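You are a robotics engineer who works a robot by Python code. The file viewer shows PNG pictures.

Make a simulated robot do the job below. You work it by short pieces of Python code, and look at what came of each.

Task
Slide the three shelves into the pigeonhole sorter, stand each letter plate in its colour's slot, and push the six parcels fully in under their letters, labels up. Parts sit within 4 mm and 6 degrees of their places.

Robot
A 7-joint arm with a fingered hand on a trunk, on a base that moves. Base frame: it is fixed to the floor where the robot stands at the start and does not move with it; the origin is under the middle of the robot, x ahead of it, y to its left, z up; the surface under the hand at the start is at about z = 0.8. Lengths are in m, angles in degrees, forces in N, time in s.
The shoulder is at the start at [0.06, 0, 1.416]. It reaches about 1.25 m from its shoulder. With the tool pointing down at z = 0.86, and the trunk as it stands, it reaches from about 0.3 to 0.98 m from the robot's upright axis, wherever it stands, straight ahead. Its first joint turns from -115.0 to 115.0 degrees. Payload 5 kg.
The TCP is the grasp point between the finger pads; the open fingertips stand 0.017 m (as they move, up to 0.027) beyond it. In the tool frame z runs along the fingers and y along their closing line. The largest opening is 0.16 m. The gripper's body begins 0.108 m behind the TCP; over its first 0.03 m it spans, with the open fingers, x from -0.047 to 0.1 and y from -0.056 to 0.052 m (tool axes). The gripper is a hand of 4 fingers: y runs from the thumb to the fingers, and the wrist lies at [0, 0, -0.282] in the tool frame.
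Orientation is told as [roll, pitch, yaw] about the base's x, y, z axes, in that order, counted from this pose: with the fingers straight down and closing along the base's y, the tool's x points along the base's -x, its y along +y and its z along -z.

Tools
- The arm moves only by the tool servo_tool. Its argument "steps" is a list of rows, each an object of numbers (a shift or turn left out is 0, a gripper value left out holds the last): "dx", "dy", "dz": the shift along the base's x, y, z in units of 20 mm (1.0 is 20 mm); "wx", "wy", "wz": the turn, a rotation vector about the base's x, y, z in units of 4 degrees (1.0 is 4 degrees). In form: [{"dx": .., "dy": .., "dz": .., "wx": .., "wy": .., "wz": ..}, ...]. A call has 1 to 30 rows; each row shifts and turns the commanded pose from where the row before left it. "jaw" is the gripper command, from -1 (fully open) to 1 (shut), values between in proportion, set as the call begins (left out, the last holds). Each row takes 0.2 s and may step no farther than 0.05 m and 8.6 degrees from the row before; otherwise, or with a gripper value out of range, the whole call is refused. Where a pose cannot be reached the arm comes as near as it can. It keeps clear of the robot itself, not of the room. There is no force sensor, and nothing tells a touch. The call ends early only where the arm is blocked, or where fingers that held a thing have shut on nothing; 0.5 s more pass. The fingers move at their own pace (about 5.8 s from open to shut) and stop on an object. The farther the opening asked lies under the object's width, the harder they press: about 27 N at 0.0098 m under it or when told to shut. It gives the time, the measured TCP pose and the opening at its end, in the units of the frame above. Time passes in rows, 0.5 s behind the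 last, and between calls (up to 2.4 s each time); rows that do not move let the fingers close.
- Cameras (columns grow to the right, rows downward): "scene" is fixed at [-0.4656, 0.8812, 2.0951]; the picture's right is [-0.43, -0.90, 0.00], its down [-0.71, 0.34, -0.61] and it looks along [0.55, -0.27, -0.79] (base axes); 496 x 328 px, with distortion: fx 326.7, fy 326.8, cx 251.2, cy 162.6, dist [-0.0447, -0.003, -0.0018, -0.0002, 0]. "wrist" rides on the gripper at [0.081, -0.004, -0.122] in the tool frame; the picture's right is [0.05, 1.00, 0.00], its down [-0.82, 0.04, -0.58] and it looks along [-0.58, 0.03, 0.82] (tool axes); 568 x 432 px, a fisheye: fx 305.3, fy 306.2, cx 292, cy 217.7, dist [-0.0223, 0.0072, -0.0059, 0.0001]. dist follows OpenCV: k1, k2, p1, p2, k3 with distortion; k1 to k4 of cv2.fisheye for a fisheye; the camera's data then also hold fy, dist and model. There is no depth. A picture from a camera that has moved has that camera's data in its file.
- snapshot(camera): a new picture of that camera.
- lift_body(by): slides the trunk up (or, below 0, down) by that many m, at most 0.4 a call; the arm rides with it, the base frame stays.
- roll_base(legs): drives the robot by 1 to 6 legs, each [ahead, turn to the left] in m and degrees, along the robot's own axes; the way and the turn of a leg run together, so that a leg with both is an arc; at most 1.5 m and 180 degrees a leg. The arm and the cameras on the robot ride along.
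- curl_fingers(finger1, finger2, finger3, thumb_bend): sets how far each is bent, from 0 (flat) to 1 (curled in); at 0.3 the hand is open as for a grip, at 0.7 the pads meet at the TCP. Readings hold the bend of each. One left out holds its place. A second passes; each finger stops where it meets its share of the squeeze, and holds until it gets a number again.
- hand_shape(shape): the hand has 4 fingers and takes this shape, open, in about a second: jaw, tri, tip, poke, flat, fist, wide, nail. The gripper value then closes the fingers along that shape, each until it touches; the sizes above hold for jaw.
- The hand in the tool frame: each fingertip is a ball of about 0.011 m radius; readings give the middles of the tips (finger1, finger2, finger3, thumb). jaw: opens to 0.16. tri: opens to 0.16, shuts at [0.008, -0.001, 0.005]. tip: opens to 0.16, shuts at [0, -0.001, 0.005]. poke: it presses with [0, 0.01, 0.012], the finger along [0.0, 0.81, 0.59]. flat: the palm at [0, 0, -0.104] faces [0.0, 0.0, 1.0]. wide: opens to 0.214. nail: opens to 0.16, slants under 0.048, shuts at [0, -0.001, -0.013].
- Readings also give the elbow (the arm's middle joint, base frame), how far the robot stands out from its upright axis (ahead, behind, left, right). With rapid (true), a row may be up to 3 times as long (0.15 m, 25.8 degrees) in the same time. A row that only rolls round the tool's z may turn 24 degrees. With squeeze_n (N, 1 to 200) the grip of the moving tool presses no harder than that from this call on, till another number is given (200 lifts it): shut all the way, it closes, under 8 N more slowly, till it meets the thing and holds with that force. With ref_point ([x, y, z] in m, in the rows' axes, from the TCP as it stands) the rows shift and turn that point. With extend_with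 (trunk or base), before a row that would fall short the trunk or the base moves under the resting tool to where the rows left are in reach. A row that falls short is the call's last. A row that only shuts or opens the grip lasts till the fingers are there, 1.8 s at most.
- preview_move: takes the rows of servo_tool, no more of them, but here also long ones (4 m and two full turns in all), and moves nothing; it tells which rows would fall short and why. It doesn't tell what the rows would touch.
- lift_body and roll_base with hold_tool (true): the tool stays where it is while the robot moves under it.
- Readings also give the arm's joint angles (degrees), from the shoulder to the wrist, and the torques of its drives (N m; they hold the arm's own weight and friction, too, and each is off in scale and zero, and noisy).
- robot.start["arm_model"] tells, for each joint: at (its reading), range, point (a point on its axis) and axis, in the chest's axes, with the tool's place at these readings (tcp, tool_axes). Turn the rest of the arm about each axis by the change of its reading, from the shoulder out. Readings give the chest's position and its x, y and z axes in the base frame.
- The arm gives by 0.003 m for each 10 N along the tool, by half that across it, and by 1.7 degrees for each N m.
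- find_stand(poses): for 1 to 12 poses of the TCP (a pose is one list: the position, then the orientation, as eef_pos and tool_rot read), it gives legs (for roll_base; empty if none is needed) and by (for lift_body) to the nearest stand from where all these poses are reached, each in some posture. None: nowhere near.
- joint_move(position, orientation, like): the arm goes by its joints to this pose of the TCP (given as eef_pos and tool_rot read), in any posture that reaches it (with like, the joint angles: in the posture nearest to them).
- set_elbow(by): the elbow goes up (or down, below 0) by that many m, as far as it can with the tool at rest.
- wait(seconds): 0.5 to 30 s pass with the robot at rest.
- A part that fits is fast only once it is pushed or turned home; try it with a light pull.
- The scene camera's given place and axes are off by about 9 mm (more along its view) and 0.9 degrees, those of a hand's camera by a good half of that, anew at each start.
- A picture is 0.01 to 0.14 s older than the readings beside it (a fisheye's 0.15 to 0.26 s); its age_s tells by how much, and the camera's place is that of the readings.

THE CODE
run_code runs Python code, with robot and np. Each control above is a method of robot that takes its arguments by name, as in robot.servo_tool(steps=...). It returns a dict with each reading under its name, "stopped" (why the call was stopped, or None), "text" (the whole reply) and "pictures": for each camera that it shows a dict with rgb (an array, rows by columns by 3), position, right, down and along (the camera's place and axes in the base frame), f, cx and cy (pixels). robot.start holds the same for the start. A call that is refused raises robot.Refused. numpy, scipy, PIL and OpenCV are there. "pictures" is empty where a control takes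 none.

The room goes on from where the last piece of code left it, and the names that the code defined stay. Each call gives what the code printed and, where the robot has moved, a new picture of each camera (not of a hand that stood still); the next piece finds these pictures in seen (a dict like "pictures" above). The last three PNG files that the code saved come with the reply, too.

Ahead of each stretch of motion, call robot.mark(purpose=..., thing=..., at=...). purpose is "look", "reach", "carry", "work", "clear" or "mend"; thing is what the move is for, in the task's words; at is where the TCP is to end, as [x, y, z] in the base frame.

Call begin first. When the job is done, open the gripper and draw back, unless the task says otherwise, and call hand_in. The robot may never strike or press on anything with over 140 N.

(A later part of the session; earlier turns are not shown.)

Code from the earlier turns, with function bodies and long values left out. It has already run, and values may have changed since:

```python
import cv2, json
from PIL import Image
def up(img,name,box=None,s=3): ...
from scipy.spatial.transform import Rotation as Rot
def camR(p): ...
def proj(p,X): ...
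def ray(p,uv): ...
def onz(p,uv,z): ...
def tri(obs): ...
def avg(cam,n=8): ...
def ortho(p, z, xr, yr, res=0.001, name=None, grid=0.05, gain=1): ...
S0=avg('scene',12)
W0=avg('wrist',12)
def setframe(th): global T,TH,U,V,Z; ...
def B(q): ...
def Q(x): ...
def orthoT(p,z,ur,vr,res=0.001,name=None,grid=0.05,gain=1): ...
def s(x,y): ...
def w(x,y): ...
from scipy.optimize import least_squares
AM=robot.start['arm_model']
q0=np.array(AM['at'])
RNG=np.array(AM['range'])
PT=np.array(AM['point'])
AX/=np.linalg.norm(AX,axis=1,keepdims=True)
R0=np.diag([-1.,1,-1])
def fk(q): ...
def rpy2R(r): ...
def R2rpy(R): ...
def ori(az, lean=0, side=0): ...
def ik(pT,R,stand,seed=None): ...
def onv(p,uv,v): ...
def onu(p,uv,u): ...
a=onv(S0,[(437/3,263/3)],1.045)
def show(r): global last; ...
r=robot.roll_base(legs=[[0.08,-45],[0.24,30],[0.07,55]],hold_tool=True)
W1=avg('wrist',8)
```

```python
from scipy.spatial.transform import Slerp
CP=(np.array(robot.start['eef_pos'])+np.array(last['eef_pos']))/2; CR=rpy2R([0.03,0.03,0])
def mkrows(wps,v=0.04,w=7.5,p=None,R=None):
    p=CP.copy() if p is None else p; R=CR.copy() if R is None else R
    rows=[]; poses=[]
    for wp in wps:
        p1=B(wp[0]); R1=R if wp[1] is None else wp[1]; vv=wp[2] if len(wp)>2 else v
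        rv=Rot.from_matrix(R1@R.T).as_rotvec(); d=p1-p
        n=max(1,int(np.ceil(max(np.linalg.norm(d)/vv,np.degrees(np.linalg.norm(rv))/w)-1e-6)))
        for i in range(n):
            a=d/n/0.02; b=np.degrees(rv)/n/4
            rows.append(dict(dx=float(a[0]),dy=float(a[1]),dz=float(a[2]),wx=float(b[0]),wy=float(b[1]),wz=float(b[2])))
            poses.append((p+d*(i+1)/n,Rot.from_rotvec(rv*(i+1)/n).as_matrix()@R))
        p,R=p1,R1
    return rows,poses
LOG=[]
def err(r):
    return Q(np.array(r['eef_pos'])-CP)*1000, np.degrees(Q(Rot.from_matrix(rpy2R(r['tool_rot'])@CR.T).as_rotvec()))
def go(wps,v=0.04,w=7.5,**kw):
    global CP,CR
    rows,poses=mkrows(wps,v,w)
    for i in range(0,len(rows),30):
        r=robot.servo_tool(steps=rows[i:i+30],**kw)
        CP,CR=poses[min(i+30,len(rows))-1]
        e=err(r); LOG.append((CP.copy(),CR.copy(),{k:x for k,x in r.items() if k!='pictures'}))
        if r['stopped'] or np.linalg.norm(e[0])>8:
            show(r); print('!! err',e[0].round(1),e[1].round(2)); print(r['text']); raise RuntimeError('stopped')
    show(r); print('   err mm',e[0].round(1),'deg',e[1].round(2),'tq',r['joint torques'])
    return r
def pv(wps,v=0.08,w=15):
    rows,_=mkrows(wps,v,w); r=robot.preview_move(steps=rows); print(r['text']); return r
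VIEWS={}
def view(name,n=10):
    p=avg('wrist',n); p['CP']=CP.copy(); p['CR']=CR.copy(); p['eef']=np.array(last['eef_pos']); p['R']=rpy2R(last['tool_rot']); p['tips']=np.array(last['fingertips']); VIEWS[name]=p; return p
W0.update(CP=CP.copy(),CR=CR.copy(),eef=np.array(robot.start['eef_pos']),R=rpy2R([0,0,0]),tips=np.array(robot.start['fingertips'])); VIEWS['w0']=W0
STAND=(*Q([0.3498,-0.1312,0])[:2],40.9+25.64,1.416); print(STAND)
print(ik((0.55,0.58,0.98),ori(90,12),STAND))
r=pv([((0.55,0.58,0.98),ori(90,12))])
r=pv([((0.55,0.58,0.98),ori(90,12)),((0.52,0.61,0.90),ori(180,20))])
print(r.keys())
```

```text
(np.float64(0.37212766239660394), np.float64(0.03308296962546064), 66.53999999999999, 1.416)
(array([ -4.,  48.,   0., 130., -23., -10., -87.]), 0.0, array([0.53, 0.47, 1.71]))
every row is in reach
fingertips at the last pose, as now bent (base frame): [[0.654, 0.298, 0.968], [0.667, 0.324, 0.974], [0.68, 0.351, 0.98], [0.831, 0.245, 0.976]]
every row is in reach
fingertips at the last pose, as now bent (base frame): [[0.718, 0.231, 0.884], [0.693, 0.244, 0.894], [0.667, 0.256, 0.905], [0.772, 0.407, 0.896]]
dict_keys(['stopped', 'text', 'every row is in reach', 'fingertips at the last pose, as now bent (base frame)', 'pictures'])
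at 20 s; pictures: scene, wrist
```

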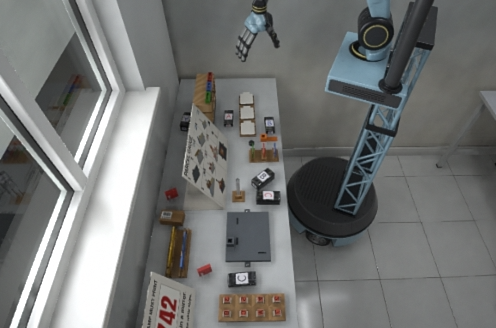

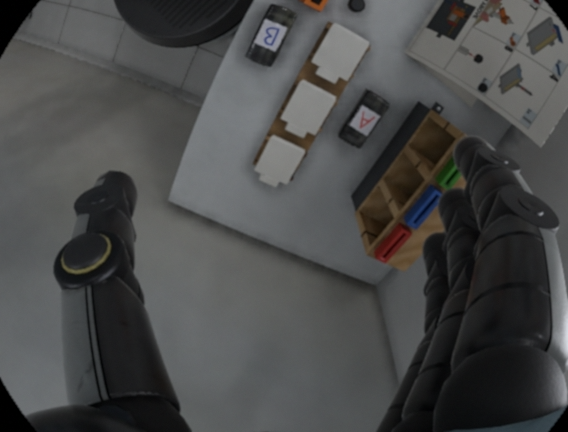

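```python
tgt=(0.55,0.58,0.98)
robot.mark(purpose='reach',thing='shelf',at=B(tgt).tolist())
r=go([(tgt,ori(90,12))])
p=view('w2',12)
def br(p,g=1.5): return np.clip(p['rgbf']*g,0,255).astype(np.uint8)
up(br(p),'a.png',None,3)
```

```text
t 22.4 stop None tcpT [0.5493 0.579  0.9808] rot [0.0, -12.0, 64.4] w 0.1597 q [-6.0, 48.5, -2.1, 129.9, -29.8, -11.2, -78.9]
   err mm [-0.7 -1.   0.8] deg [0.   0.   0.04] tq [-3.33, -39.4, 2.0, -3.09, -0.26, -0.75, 0.35]
at 22 s; pictures: scene, wrist, a.png
```

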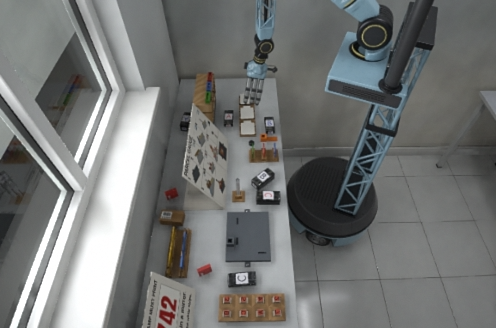

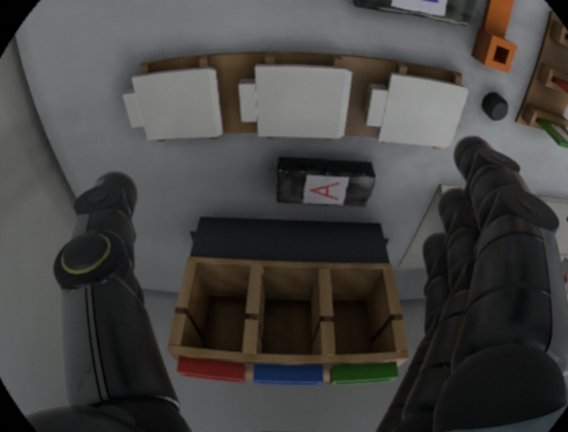

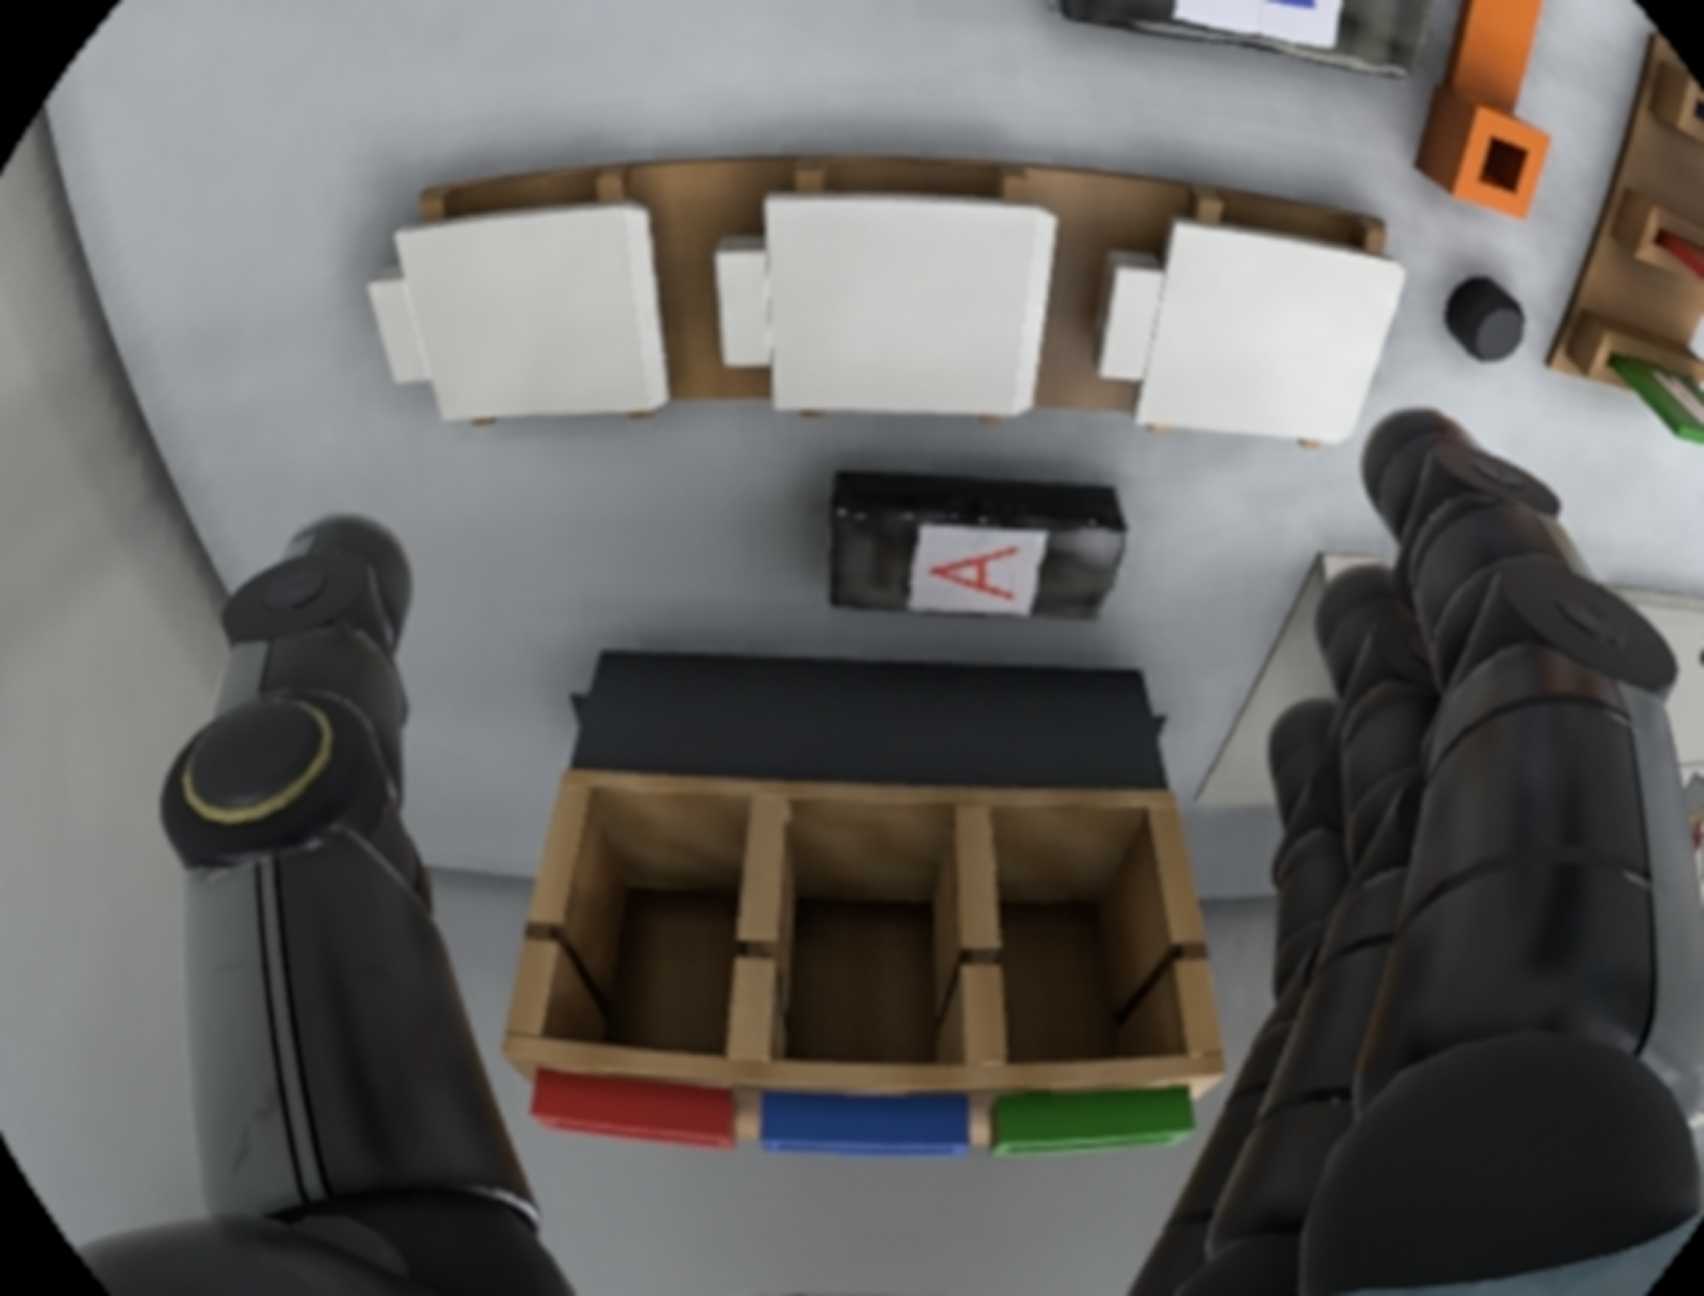

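```python
def virt(p,target,f=1200,size=(1200,800),name=None,gain=1.5,upv=(0,0,1),gamma=1.0):
    a=B(target)-p['position']; a/=np.linalg.norm(a); rgt=np.cross(a,B(upv)); rgt/=np.linalg.norm(rgt); dn=np.cross(a,rgt)
    xs,ys=np.meshgrid((np.arange(size[0])-size[0]/2)/f,(np.arange(size[1])-size[1]/2)/f)
    X=p['position']+a+xs[...,None]*rgt+ys[...,None]*dn
    uv=proj(p,X).astype(np.float32)
    im=cv2.remap(p['rgbf'],uv[...,0],uv[...,1],cv2.INTER_CUBIC)
    im=(255*np.clip(im*gain/255,0,1)**gamma).astype(np.uint8)
    vp=dict(position=p['position'],right=rgt,down=dn,along=a,f=f,fy=f,cx=size[0]/2,cy=size[1]/2,dist=np.zeros(5),model='radial',rgb=im,map=uv)
    if name: Image.fromarray(im).save(name)
    return vp
W2=VIEWS['w2']
def k3(x,y): return ((x+.5)/3-.5,(y+.5)/3-.5)
for n,a,b in [('plinth bl',k3(1141,671),w(797,407)),('plinth br',k3(601,651),w(528,783)),('wood bl',k3(1172,791),w(847,440)),('wood br',k3(566,771),w(544,846)),('wood tr',k3(503,1055),w(590,1018)),
  ('groove l',k3(1205,949),w(921,490)),('groove r',k3(526,931),w(566,942)),('groove m1',k3(980,957),w(795,657)),('groove m2',k3(757,948),w(684,802)),
  ('s1 rear back',k3(1137,425),w(516,325)),('s1 rear front',k3(1176,222),w(367,247)),('s2 rear back',k3(775,408),w(385,541)),('s2 rear front',k3(766,198),w(245,472)),('s3 rear back',k3(443,420),w(275,737)),('s3 rear front',k3(397,234),w(140,678)),
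  ('s3 tab back',k3(396,383),w(228,745)),('s3 tab front',k3(369,283),w(160,715)),('s2 tab back',k3(725,365),w(338,552)),('s2 tab front',k3(716,252),w(262,515)),('s1 tab back',k3(1100,374),w(468,335)),('s1 tab front',k3(1116,266),w(385,292)),('A tip',k3(930,572),w(565,513)),('knob',k3(1499,335),w(549,20)),('board',k3(1321,553),w(745,210))]:
    X,e=tri([(W2,a),(W0,b)]); print(n,Q(X),e)
vp=virt(W2,(0.54,0.8,0.9),1400,(1400,900),'a.png',1.8,gamma=0.8)
vp=virt(W2,(0.55,0.61,0.82),1200,(1600,600),'b.png',1.5)
```

```text
plinth bl [0.4111 0.7868 0.7979] [array([ 0.4, -0.2]), array([0. , 0.3])]
plinth br [0.6675 0.787  0.7983] [array([ 1.3, -0.3]), array([-0.4,  0.8])]
wood bl [0.4113 0.7816 0.8709] [array([ 0.7, -0.5]), array([0. , 0.6])]
wood br [0.6645 0.779  0.873 ] [array([ 2.6, -0.6]), array([-0.9,  1.4])]
wood tr [0.6672 0.7811 0.9967] [array([ 1.8, -0.3]), array([-0.7,  0.9])]
groove l [0.4104 0.7815 0.9456] [array([ 1. , -0.6]), array([0. , 0.8])]
groove r [0.6662 0.7778 0.948 ] [array([ 2. , -0.4]), array([-0.7,  1. ])]
groove m1 [0.4992 0.7798 0.9469] [array([ 1.5, -0.7]), array([-0.2,  1.1])]
groove m2 [0.5799 0.7815 0.9452] [array([ 1.6, -0.6]), array([-0.4,  1. ])]
s1 rear back [0.4553 0.6378 0.8185] [array([ 0.3, -0.3]), array([0.1, 0.2])]
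s1 rear front [0.4582 0.5615 0.8175] [array([ 0.2, -0.3]), array([0.1, 0.2])]
s2 rear back [0.5796 0.6406 0.817 ] [array([ 1.3, -0.7]), array([-0.1,  0.8])]
s2 rear front [0.5823 0.566  0.8122] [array([ 1.4, -1. ]), array([0.1, 0.8])]
s3 rear back [0.7014 0.6441 0.8187] [array([ 2.5, -0.2]), array([-0.8,  1.1])]
s3 rear front [0.6974 0.5659 0.8294] [array([2., 0.]), array([-0.7,  0.8])]
s3 tab back [0.7127 0.6229 0.8264] [array([ 2.2, -0.1]), array([-0.8,  0.9])]
s3 tab front [0.7147 0.5844 0.8244] [array([2.3, 0.1]), array([-0.9,  0.9])]
s2 tab back [0.5957 0.6235 0.8176] [array([ 1.6, -0.8]), array([-0.1,  0.9])]
s2 tab front [0.5971 0.5828 0.8163] [array([ 1.9, -1. ]), array([-0.,  1.])]
s1 tab back [0.4712 0.6222 0.8131] [array([ 0., -0.]), array([0., 0.])]
s1 tab front [0.4733 0.5798 0.8148] [array([ 0.8, -0.9]), array([0.3, 0.6])]
A tip [0.5213 0.7064 0.8241] [array([ 1.1, -0.6]), array([-0. ,  0.8])]
knob [0.3232 0.5758 0.82  ] [array([ 0., -0.]), array([0., 0.])]
board [0.344  0.7065 0.796 ] [array([ 0.3, -0.3]), array([0.1, 0.3])]
at 22 s; pictures: a.png, b.png
```

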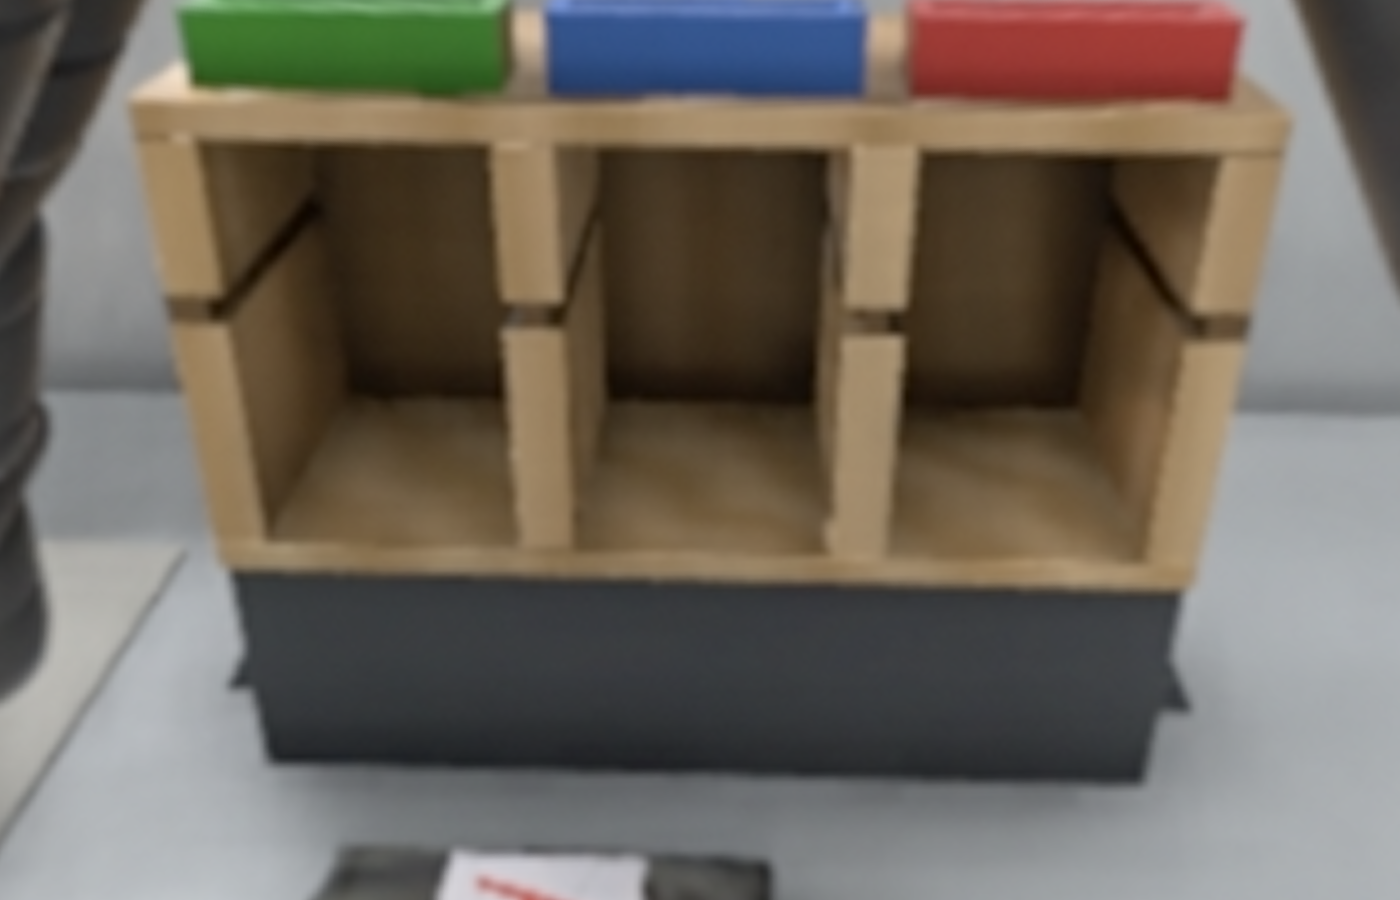

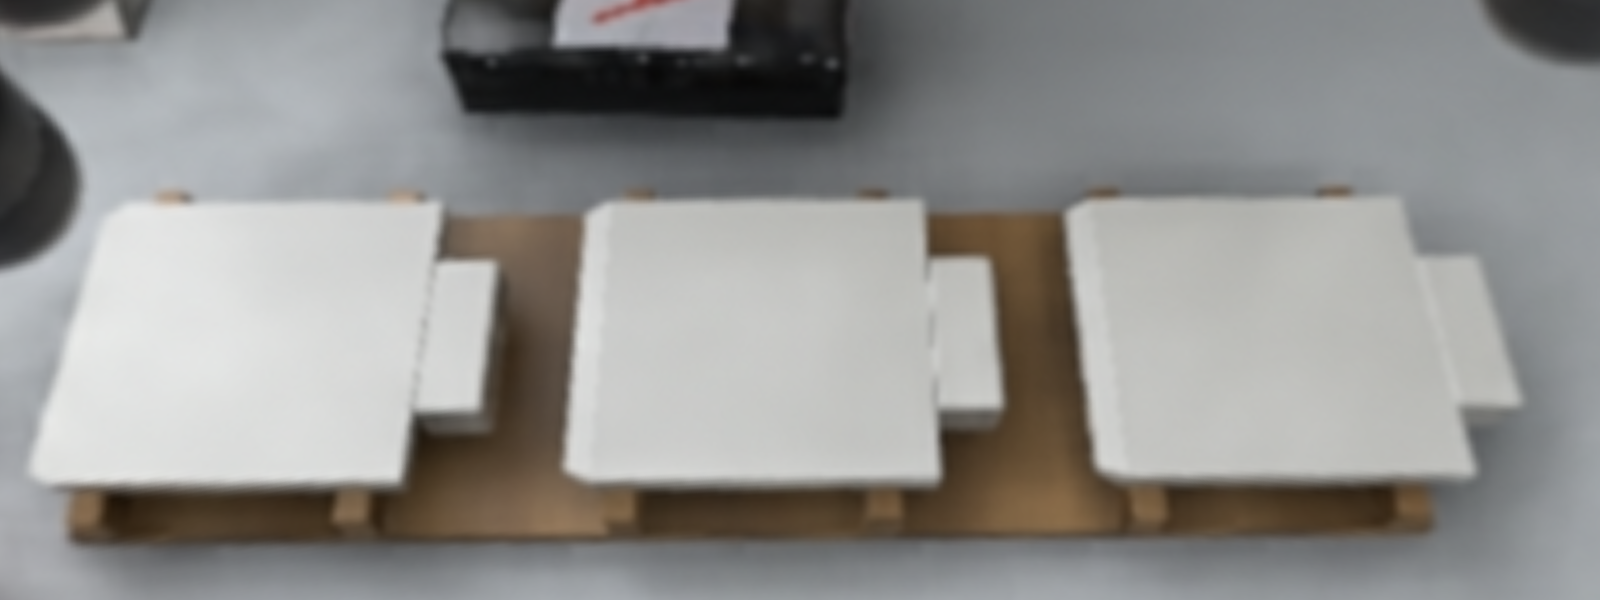

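```python
tgt=(0.56,0.60,0.93)
robot.mark(purpose='reach',thing='shelf',at=B(tgt).tolist())
r=robot.hand_shape(shape='tip'); show(r); print(r['fingertips'],r['bend'])
r=go([(tgt,ori(132,20))],jaw=0.2); print(r['fingertips'],r['bend'])
```

```text
t 23.3 stop None tcpT [0.5494 0.5791 0.9811] rot [0.2, -11.9, 64.4] w 0.1597 q [-6.0, 48.5, -2.1, 129.9, -29.8, -11.2, -78.9]
[[0.0297, 0.1213, -0.0116], [-0.0006, 0.0898, 0.0059], [-0.0299, 0.1225, -0.012], [0.0, -0.093, 0.0039]] [0.03, 0.3, 0.03, 0.25]
t 25.0 stop None tcpT [0.561  0.5995 0.931 ] rot [0.0, -19.8, 106.3] w 0.0828 q [13.5, 57.3, 10.5, 122.0, -66.5, -11.1, -97.1]
   err mm [ 1.  -0.5  1. ] deg [-0.15 -0.13 -0.06] tq [-2.77, -41.56, 5.39, -2.12, 0.02, -1.14, 0.61]
[[0.0297, 0.1213, -0.0116], [0.0003, 0.0464, 0.0064], [-0.0298, 0.1212, -0.0118], [-0.0005, -0.0569, 0.0049]] [0.03, 0.52, 0.03, 0.46]
at 25 s; pictures: scene, wrist
```

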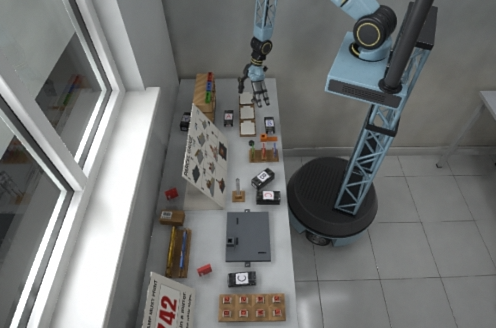

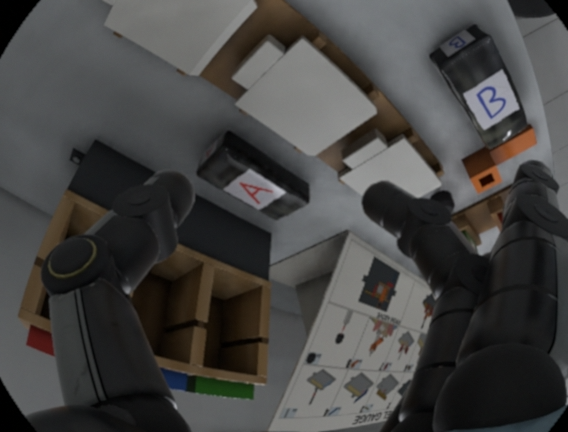

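```python
r=robot.snapshot(camera='wrist'); print(r.keys(), r['text'])
p=view('w3',12)
up(br(p),'a.png',None,3)
for n,p in VIEWS.items():
    print(n, p['R'].T@(p['position']-p['eef']), (camR(p)@p['R']).round(4).tolist())
```

```text
dict_keys(['stopped', 'text', 'taken', 'pictures']) taken
w0 [ 0.0819 -0.0056 -0.1229] [[0.0512, 0.9987, 0.0011], [-0.8163, 0.0425, -0.5761], [-0.5754, 0.0286, 0.8174]]
w2 [ 0.0809 -0.0036 -0.122 ] [[0.0507, 0.9987, -0.0042], [-0.8157, 0.039, -0.5772], [-0.5762, 0.0327, 0.8165]]
w3 [ 0.0821 -0.004  -0.1219] [[0.0498, 0.9987, -0.0015], [-0.8158, 0.0398, -0.577], [-0.5761, 0.0299, 0.8167]]
at 25 s; pictures: a.png
```

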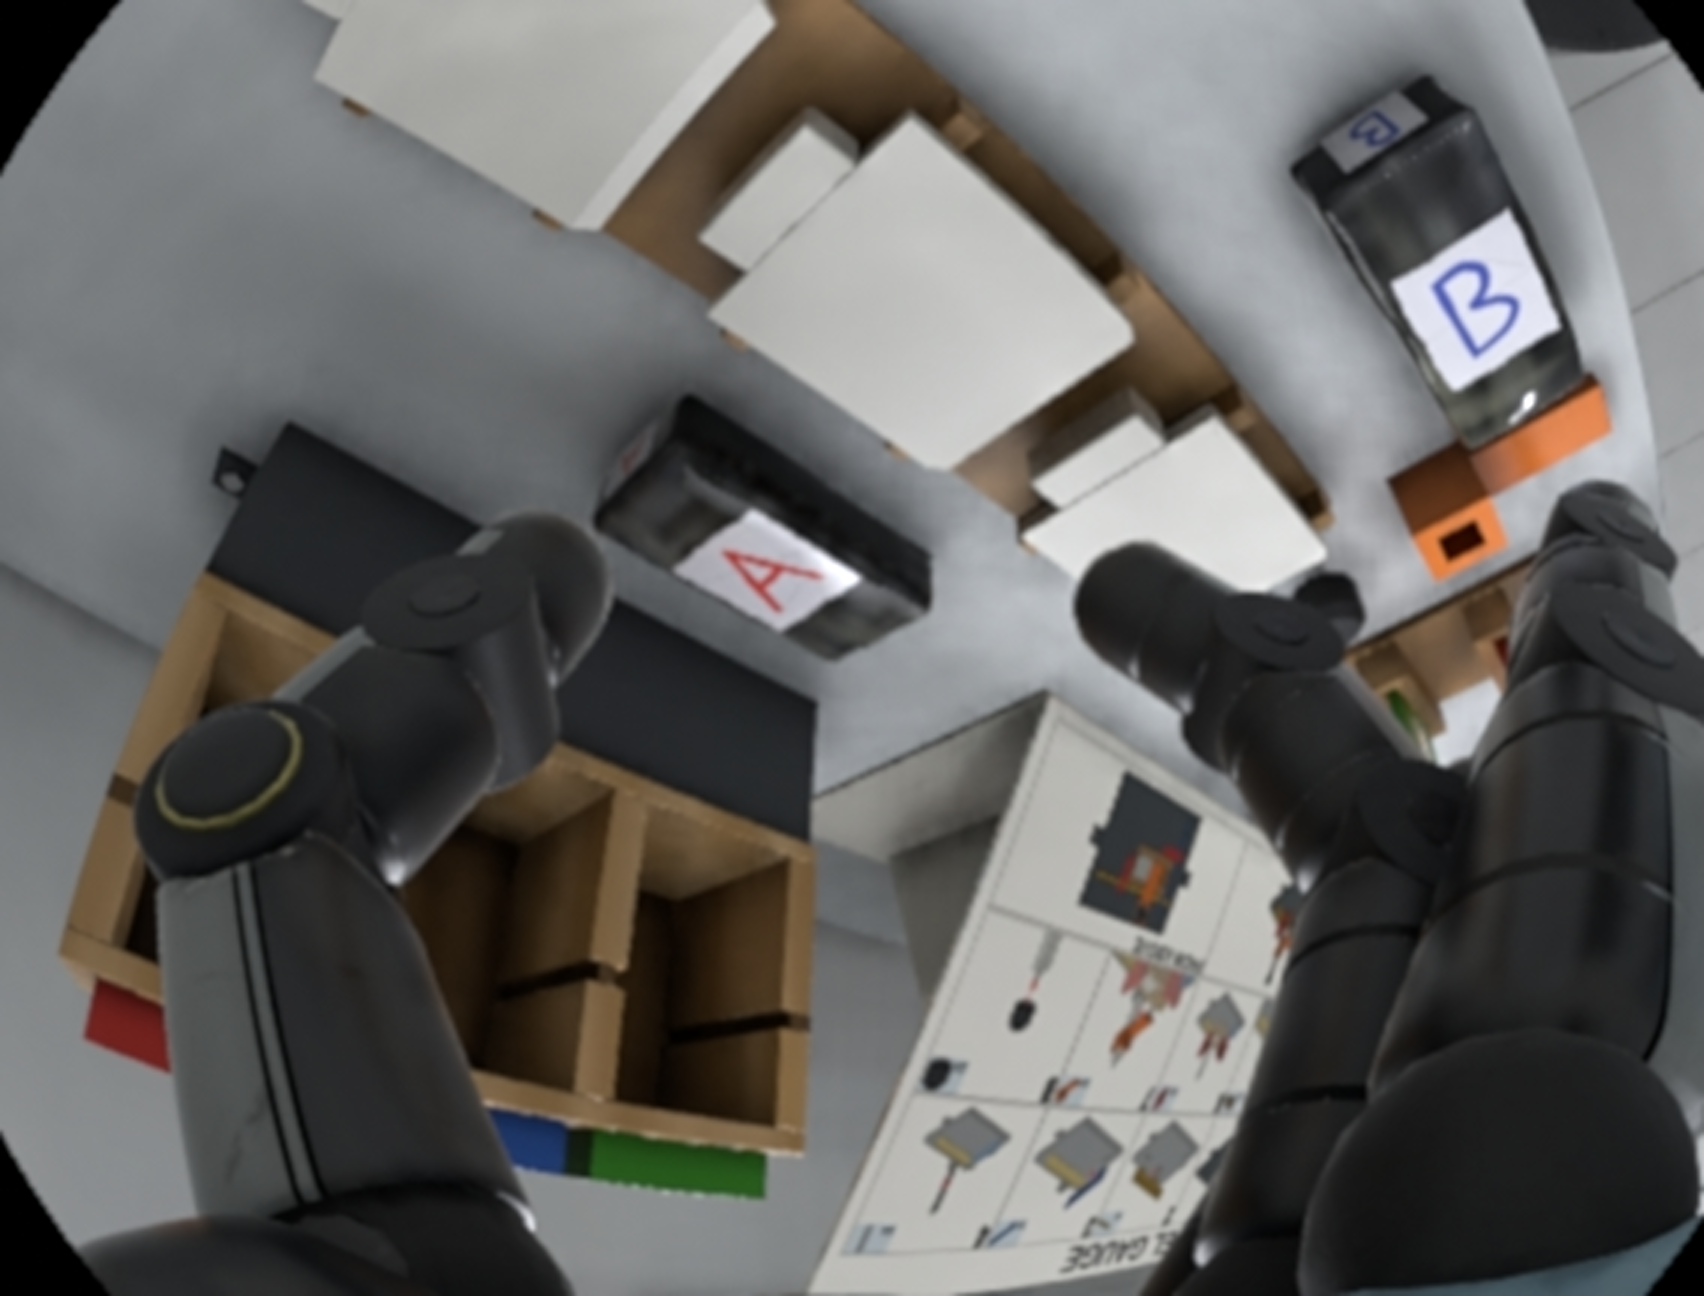

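```python
tgt=(0.61,0.603,0.865)
robot.mark(purpose='reach',thing='middle shelf',at=B(tgt).tolist())
r=go([(tgt,ori(181.3,25))],jaw=0.2); print(r['fingertips'],r['bend'],Q(r['elbow']))
```

```text
t 27.7 stop None tcpT [0.6129 0.6011 0.8647] rot [0.0, -24.9, 155.8] w 0.0647 q [5.7, 68.3, -4.5, 100.2, -133.4, -35.4, -76.8]
   err mm [ 2.9 -1.9 -0.3] deg [ 0.   -0.1   0.14] tq [-2.91, -46.08, 1.45, -4.5, 0.14, -1.3, 0.58]
[[0.0305, 0.1249, -0.0146], [-0.0009, 0.0423, 0.006], [-0.0297, 0.1247, -0.0145], [-0.0002, -0.0451, 0.004]] [0.02, 0.54, 0.02, 0.54] [0.6334 0.506  1.561 ]
at 28 s; pictures: scene, wrist
```

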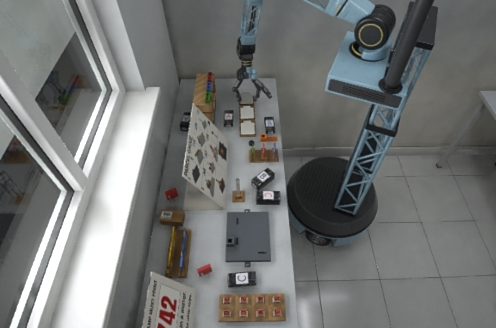

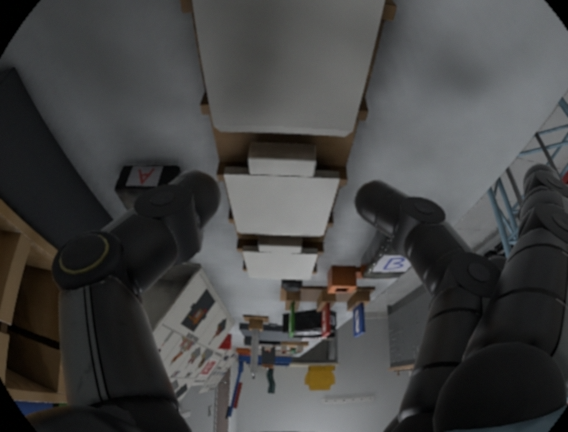

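```python
p=view('w4',12)
up(br(p),'a.png',None,3)
```

```text
at 28 s; pictures: a.png
```

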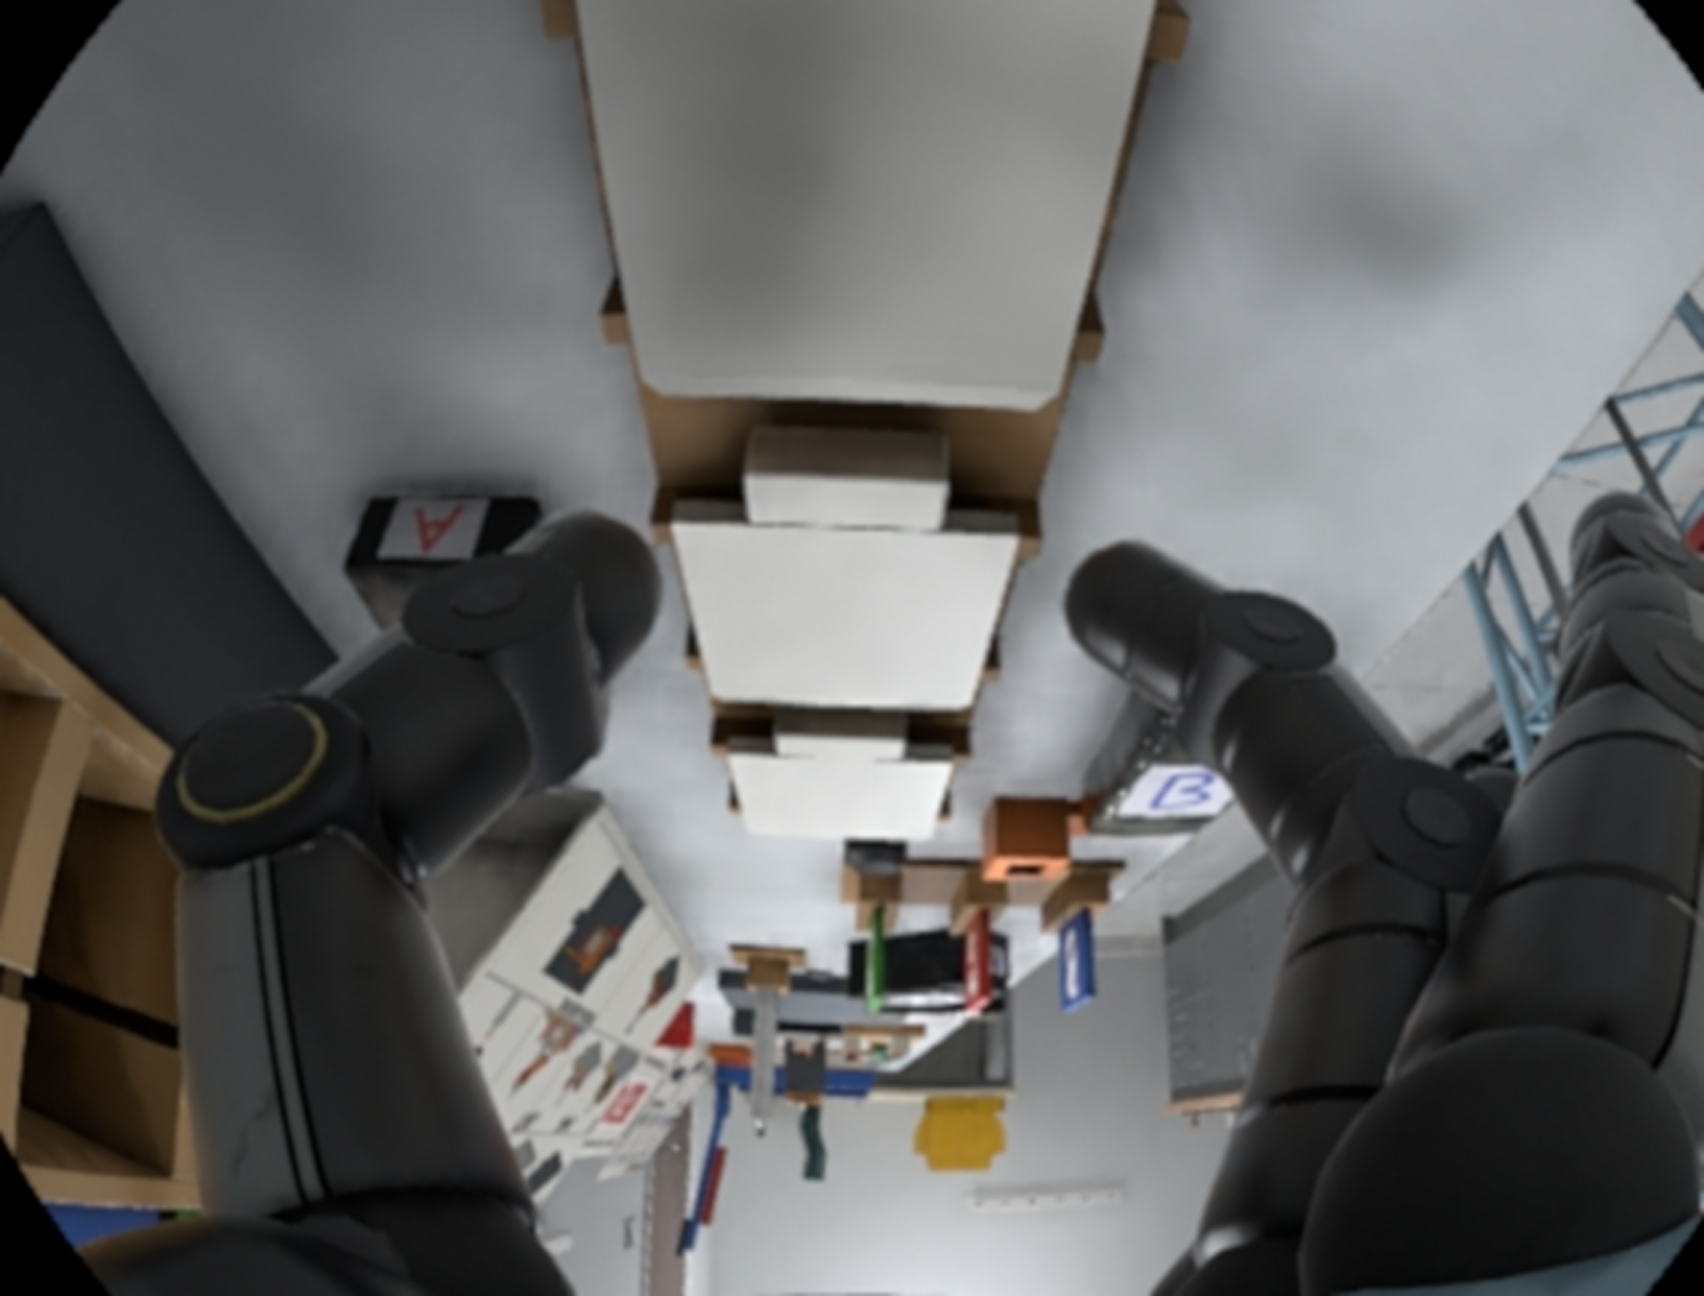

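```python
from scipy.ndimage import map_coordinates, gaussian_filter1d
# nominal hand-eye
HE_t=np.array([0.0812,-0.004,-0.122])
M=np.mean([camR(p)@p['R'] for p in VIEWS.values()],0); u_,_,vt_=np.linalg.svd(M); HE_R=(u_@vt_).T  # cam axes as columns in tool frame
def toolpose(p):
    Rc=camR(p).T@HE_R.T; R=Rot.from_matrix(np.array([Rc,p['R']])).mean().as_matrix()
    t=(p['position']-Rc@HE_t+p['eef'])/2
    return t,R
PAR={}; SIG={}; PRI={}
def addp(**k):
    for n,(v,s_) in k.items(): PAR[n]=v; PRI[n]=v; SIG[n]=s_
for i in range(3): addp(**{'het%d'%i:(0,0.004),'her%d'%i:(0,0.008)})
def addview(n):
    p=VIEWS[n]; p['tp']=toolpose(p)
    for i in range(3): addp(**{n+'t%d'%i:(0,0.0005),n+'r%d'%i:(0,0.0012)})
for n in VIEWS: addview(n)
def vec(P,n): return np.array([P.get(n+'0',0),P.get(n+'1',0),P.get(n+'2',0)])
def tool(n,P=PAR):
    t,R=VIEWS[n]['tp']; return t+vec(P,n+'t'),Rot.from_rotvec(vec(P,n+'r')).as_matrix()@R
def cam(n,P=PAR):
    t,R=tool(n,P); Rc=R@Rot.from_rotvec(vec(P,'her')).as_matrix()@HE_R
    p=dict(VIEWS[n]); p.update(position=t+R@(HE_t+vec(P,'het')),right=Rc[:,0],down=Rc[:,1],along=Rc[:,2]); return p
def place(u,v,yaw,pts):
    pts=np.asarray(pts,float); c,s_=np.cos(yaw),np.sin(yaw)
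    return B(np.stack([u+c*pts[...,0]-s_*pts[...,1],v+s_*pts[...,0]+c*pts[...,1],pts[...,2]],-1))
addp(su=(0.539,.02),sv=(0.781,.02),sy=(0,.05),zt=(0.799,.01),zb=(0.872,.02),zf=(0.879,.02),zg=(0.946,.02),gh=(0.003,.005),zc=(0.989,.02),zr=(0.997,.02),pit=(0.0807,.01),wt=(0.015,.01),hw=(0.1285,.01),pv=(0.005,.01),pw=(0.127,.01),dep=(0.09,.03))
def m_sorter(P,n=None):
    E=[]; hw=P['hw']; pit=P['pit']; wt=P['wt']
    E+=[[(-P['pw'],P['pv'],P['zt']),(P['pw'],P['pv'],P['zt'])],[(-hw,0,P['zb']),(hw,0,P['zb'])]]
    for s_ in (-1,1):
        E+=[[(s_*P['pw'],P['pv'],P['zt']),(s_*P['pw'],P['pv'],P['zb']-.005)],[(s_*hw,0,P['zb']),(s_*hw,0,P['zr'])]]
    for c in (-1,0,1):
        a,b=c*pit-(pit-wt)/2,c*pit+(pit-wt)/2
        E+=[[(a,0,P['zc']),(b,0,P['zc'])]]
        for x in (a,b): E+=[[(x,0,P['zf']),(x,0,P['zg']-.004)],[(x,0,P['zg']+.004),(x,0,P['zc'])]]
    for c in (-1.5,-.5,.5,1.5):
        for s_ in (-1,1): E+=[[(c*pit-wt/2,0,P['zg']+s_*P['gh']),(c*pit+wt/2,0,P['zg']+s_*P['gh'])]]
    return place(P['su'],P['sv'],P['sy'],E)
addp(sW=(0.038,.01),sL=(0.088,.01),sC=(0.006,.002),sz=(0.818,.01),tW=(0.02,.01),tL=(0.016,.01),tz=(0.0,.005),tb=(-0.012,.01),sth=(0.004,.003))
for i,(u,v) in enumerate([(0.457,0.5995),(0.579,0.603),(0.701,0.606)]): addp(**{'s%du'%(i+1):(u,.02),'s%dv'%(i+1):(v,.02),'s%dy'%(i+1):(0.025,.05)})
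def shelf_pts(P):
    W,L,C,z,tW,tL=P['sW'],P['sL'],P['sC'],P['sz'],P['tW'],P['tL']
    return dict(rb=(0,W,z),rf=(0,-W,z),nb=(-L+C,W,z),nf=(-L+C,-W,z),tipb=(-L,W-.003,z-.0012),tipf=(-L,-W+.003,z-.0012),tb=(tL,tW,z+P['tz']),tf=(tL,-tW,z+P['tz']),tb0=(0,tW,z+P['tz']),tf0=(0,-tW,z+P['tz']),bb=(tL,tW,z+P['tb']),bf=(tL,-tW,z+P['tb']),ib=(0,tW,z),i_f=(0,-tW,z))
def named(P,n):
    if n[0]=='s' and n[1] in '123':
        return place(P[n[:2]+'u'],P[n[:2]+'v'],P[n[:2]+'y'],shelf_pts(P)[n[3:]])
    if n+'0' in P: return B(vec(P,n))
    hw=P['hw']
    d={'pl':(-P['pw'],P['pv'],P['zt']),'pr':(P['pw'],P['pv'],P['zt']),'bl':(-hw,0,P['zb']),'br':(hw,0,P['zb']),'tl':(-hw,0,P['zr']),'tr':(hw,0,P['zr']),'gl':(-hw,0,P['zg']),'gr':(hw,0,P['zg']),'g1':(-P['pit']/2,0,P['zg']),'g2':(P['pit']/2,0,P['zg'])}
    return place(P['su'],P['sv'],P['sy'],d[n])
def addpt(n,q): addp(**{n+str(i):(q[i],0.05) for i in range(3)})
addpt('Atip',(0.521,0.706,0.824)); addpt('board',(0.344,0.7065,0.8))
OBS=[]
for n,a,b in [('pl',k3(1141,671),w(797,407)),('pr',k3(601,651),w(528,783)),('bl',k3(1172,791),w(847,440)),('br',k3(566,771),w(544,846)),('tr',k3(503,1055),w(590,1018)),
  ('gl',k3(1205,949),w(921,490)),('gr',k3(526,931),w(566,942)),('g1',k3(980,957),w(795,657)),('g2',k3(757,948),w(684,802)),
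  ('s1_rb',k3(1137,425),w(516,325)),('s1_rf',k3(1176,222),w(367,247)),('s2_rb',k3(775,408),w(385,541)),('s2_rf',k3(766,198),w(245,472)),('s3_rb',k3(443,420),w(275,737)),('s3_rf',k3(397,234),w(140,678)),
  ('s3_tb',k3(396,383),w(228,745)),('s3_tf',k3(369,283),w(160,715)),('s2_tb',k3(725,365),w(338,552)),('s2_tf',k3(716,252),w(262,515)),('s1_tb',k3(1100,374),w(468,335)),('s1_tf',k3(1116,266),w(385,292)),('Atip',k3(930,572),w(565,513)),('board',k3(1321,553),w(745,210))]:
    OBS+=[('w2',n,a),('w0',n,b)]
for n,a in dict(pr=(289,422),pl=(817,704),br=(204,571),bl=(813,847),tr=(58,958),tl=(804,1152),gl=(809,1022),gr=(110,783),g1=(603,975),s2_rb=(707,316),s2_rf=(910,117),s2_tb=(698,238),s2_tf=(803,122),s1_rb=(1022,538),s1_rf=(1216,417),s1_tb=(1031,481),s1_tf=(1135,412),s3_rb=(314,76),board=(1049,690),Atip=(723,551)).items(): OBS.append(('w3',n,k3(*a)))
for n,a in dict(s2_rb=(671,520),s2_rf=(1019,535),s2_tb=(745,474),s2_tf=(949,483),s2_bb=(753,424),s2_bf=(946,432),s1_rb=(729,753),s1_rf=(951,762),s1_tb=(776,735),s1_tf=(905,740),s3_tipb=(662,391),s3_tipf=(1035,409),pr=(44,203),board=(601,790)).items(): OBS.append(('w4',n,k3(*a)))
EOBS={}; MODELS={'sorter':m_sorter}; BOBS={}
def resid(P,pts=True,ekeys=None,bkeys=None):
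    r=[]; C={}
    def gc(v):
        if v not in C: C[v]=cam(v,P)
        return C[v]
    if pts:
        for v,n,uv in OBS: r.append((proj(gc(v),named(P,n))-uv)/1.0)
    for key in (EOBS if ekeys is None else ekeys):
        v,m=key; ei,tt,uv,nn,wg=EOBS[key]; E=MODELS[m](P,v); X=E[ei,0]*(1-tt[:,None])+E[ei,1]*tt[:,None]
        r.append(((proj(gc(v),X)-uv)*nn).sum(1)*wg)
    for key in (BOBS if bkeys is None else bkeys):
        v,i=key; d=BOBS[key]; Rc=Rot.from_rotvec(vec(P,'her')).as_matrix()@HE_R
        c=Rc.T@(VIEWS[v]['tips'][i]+vec(P,'%sf%d_'%(v,i))-HE_t-vec(P,'het'))
        r.append((np.linalg.norm(np.cross(d,c),axis=1)-P['rad%d'%i])/0.0005)
    return np.concatenate(r)
def solve(names=None,**kw):
    names=list(PAR) if names is None else names
    sg=np.array([SIG[n] for n in names]); pr=np.array([PRI[n] for n in names]); x0=(np.array([PAR[n] for n in names])-pr)/sg
    def f(x):
        P=dict(PAR); P.update(zip(names,pr+x*sg)); r=resid(P,**kw)
        r=np.sign(r)*np.sqrt(2*(np.sqrt(1+r*r)-1)+1e-18)
        return np.r_[r,x]
    o=least_squares(f,x0,max_nfev=25,diff_step=None)
    PAR.update(zip(names,pr+o.x*sg))
    cov=np.linalg.inv(o.jac.T@o.jac); global SD; SD=dict(zip(names,np.sqrt(np.diag(cov))*sg))
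    r=resid(PAR,**kw); print('rms',np.sqrt((r**2).mean()).round(3),len(r))
def rep(names): print('; '.join('%s %.4f(%.1f)'%(n,PAR[n],1000*SD.get(n,0)) for n in names))
solve(); rep(list(PAR))
```

```text
rms 0.388 160
het0 -0.0053(1.3); her0 0.0021(2.4); het1 0.0021(1.3); her1 -0.0008(2.4); het2 0.0041(2.9); her2 0.0008(5.7); w0t0 -0.0001(0.5); w0r0 -0.0002(1.2); w0t1 -0.0000(0.5); w0r1 0.0001(1.1); w0t2 0.0000(0.5); w0r2 0.0003(1.1); w2t0 0.0002(0.4); w2r0 -0.0002(1.1); w2t1 -0.0001(0.4); w2r1 0.0002(1.1); w2t2 -0.0003(0.4); w2r2 -0.0005(1.1); w3t0 -0.0003(0.4); w3r0 0.0004(1.1); w3t1 0.0003(0.4); w3r1 0.0003(1.1); w3t2 0.0003(0.4); w3r2 0.0001(1.1); w4t0 0.0001(0.5); w4r0 0.0001(1.2); w4t1 -0.0002(0.5); w4r1 -0.0001(1.2); w4t2 -0.0001(0.5); w4r2 0.0002(1.2); su 0.5408(1.0); sv 0.7824(1.1); sy 0.0029(7.3); zt 0.8017(3.2); zb 0.8721(3.1); zf 0.8790(20.0); zg 0.9456(3.0); gh 0.0030(5.0); zc 0.9890(20.0); zr 0.9960(3.0); pit 0.0793(1.2); wt 0.0150(10.0); hw 0.1263(0.7); pv 0.0041(1.6); pw 0.1258(0.8); dep 0.0900(30.0); sW 0.0366(0.3); sL 0.0833(1.0); sC 0.0060(2.0); sz 0.8236(2.9); tW 0.0198(0.2); tL 0.0156(0.4); tz -0.0004(0.5); tb -0.0137(0.8); sth 0.0040(3.0); s1u 0.4600(1.0); s1v 0.6018(0.7); s1y 0.0350(12.7); s2u 0.5803(0.8); s2v 0.6052(0.7); s2y 0.0280(9.8); s3u 0.7000(1.0); s3v 0.6084(1.3); s3y 0.0231(9.0); Atip0 0.5230(1.2); Atip1 0.7071(2.0); Atip2 0.8279(3.7); board0 0.3491(2.0); board1 0.7075(1.6); board2 0.7992(3.3)
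at 28 s; pictures: none, as the robot has not moved
```

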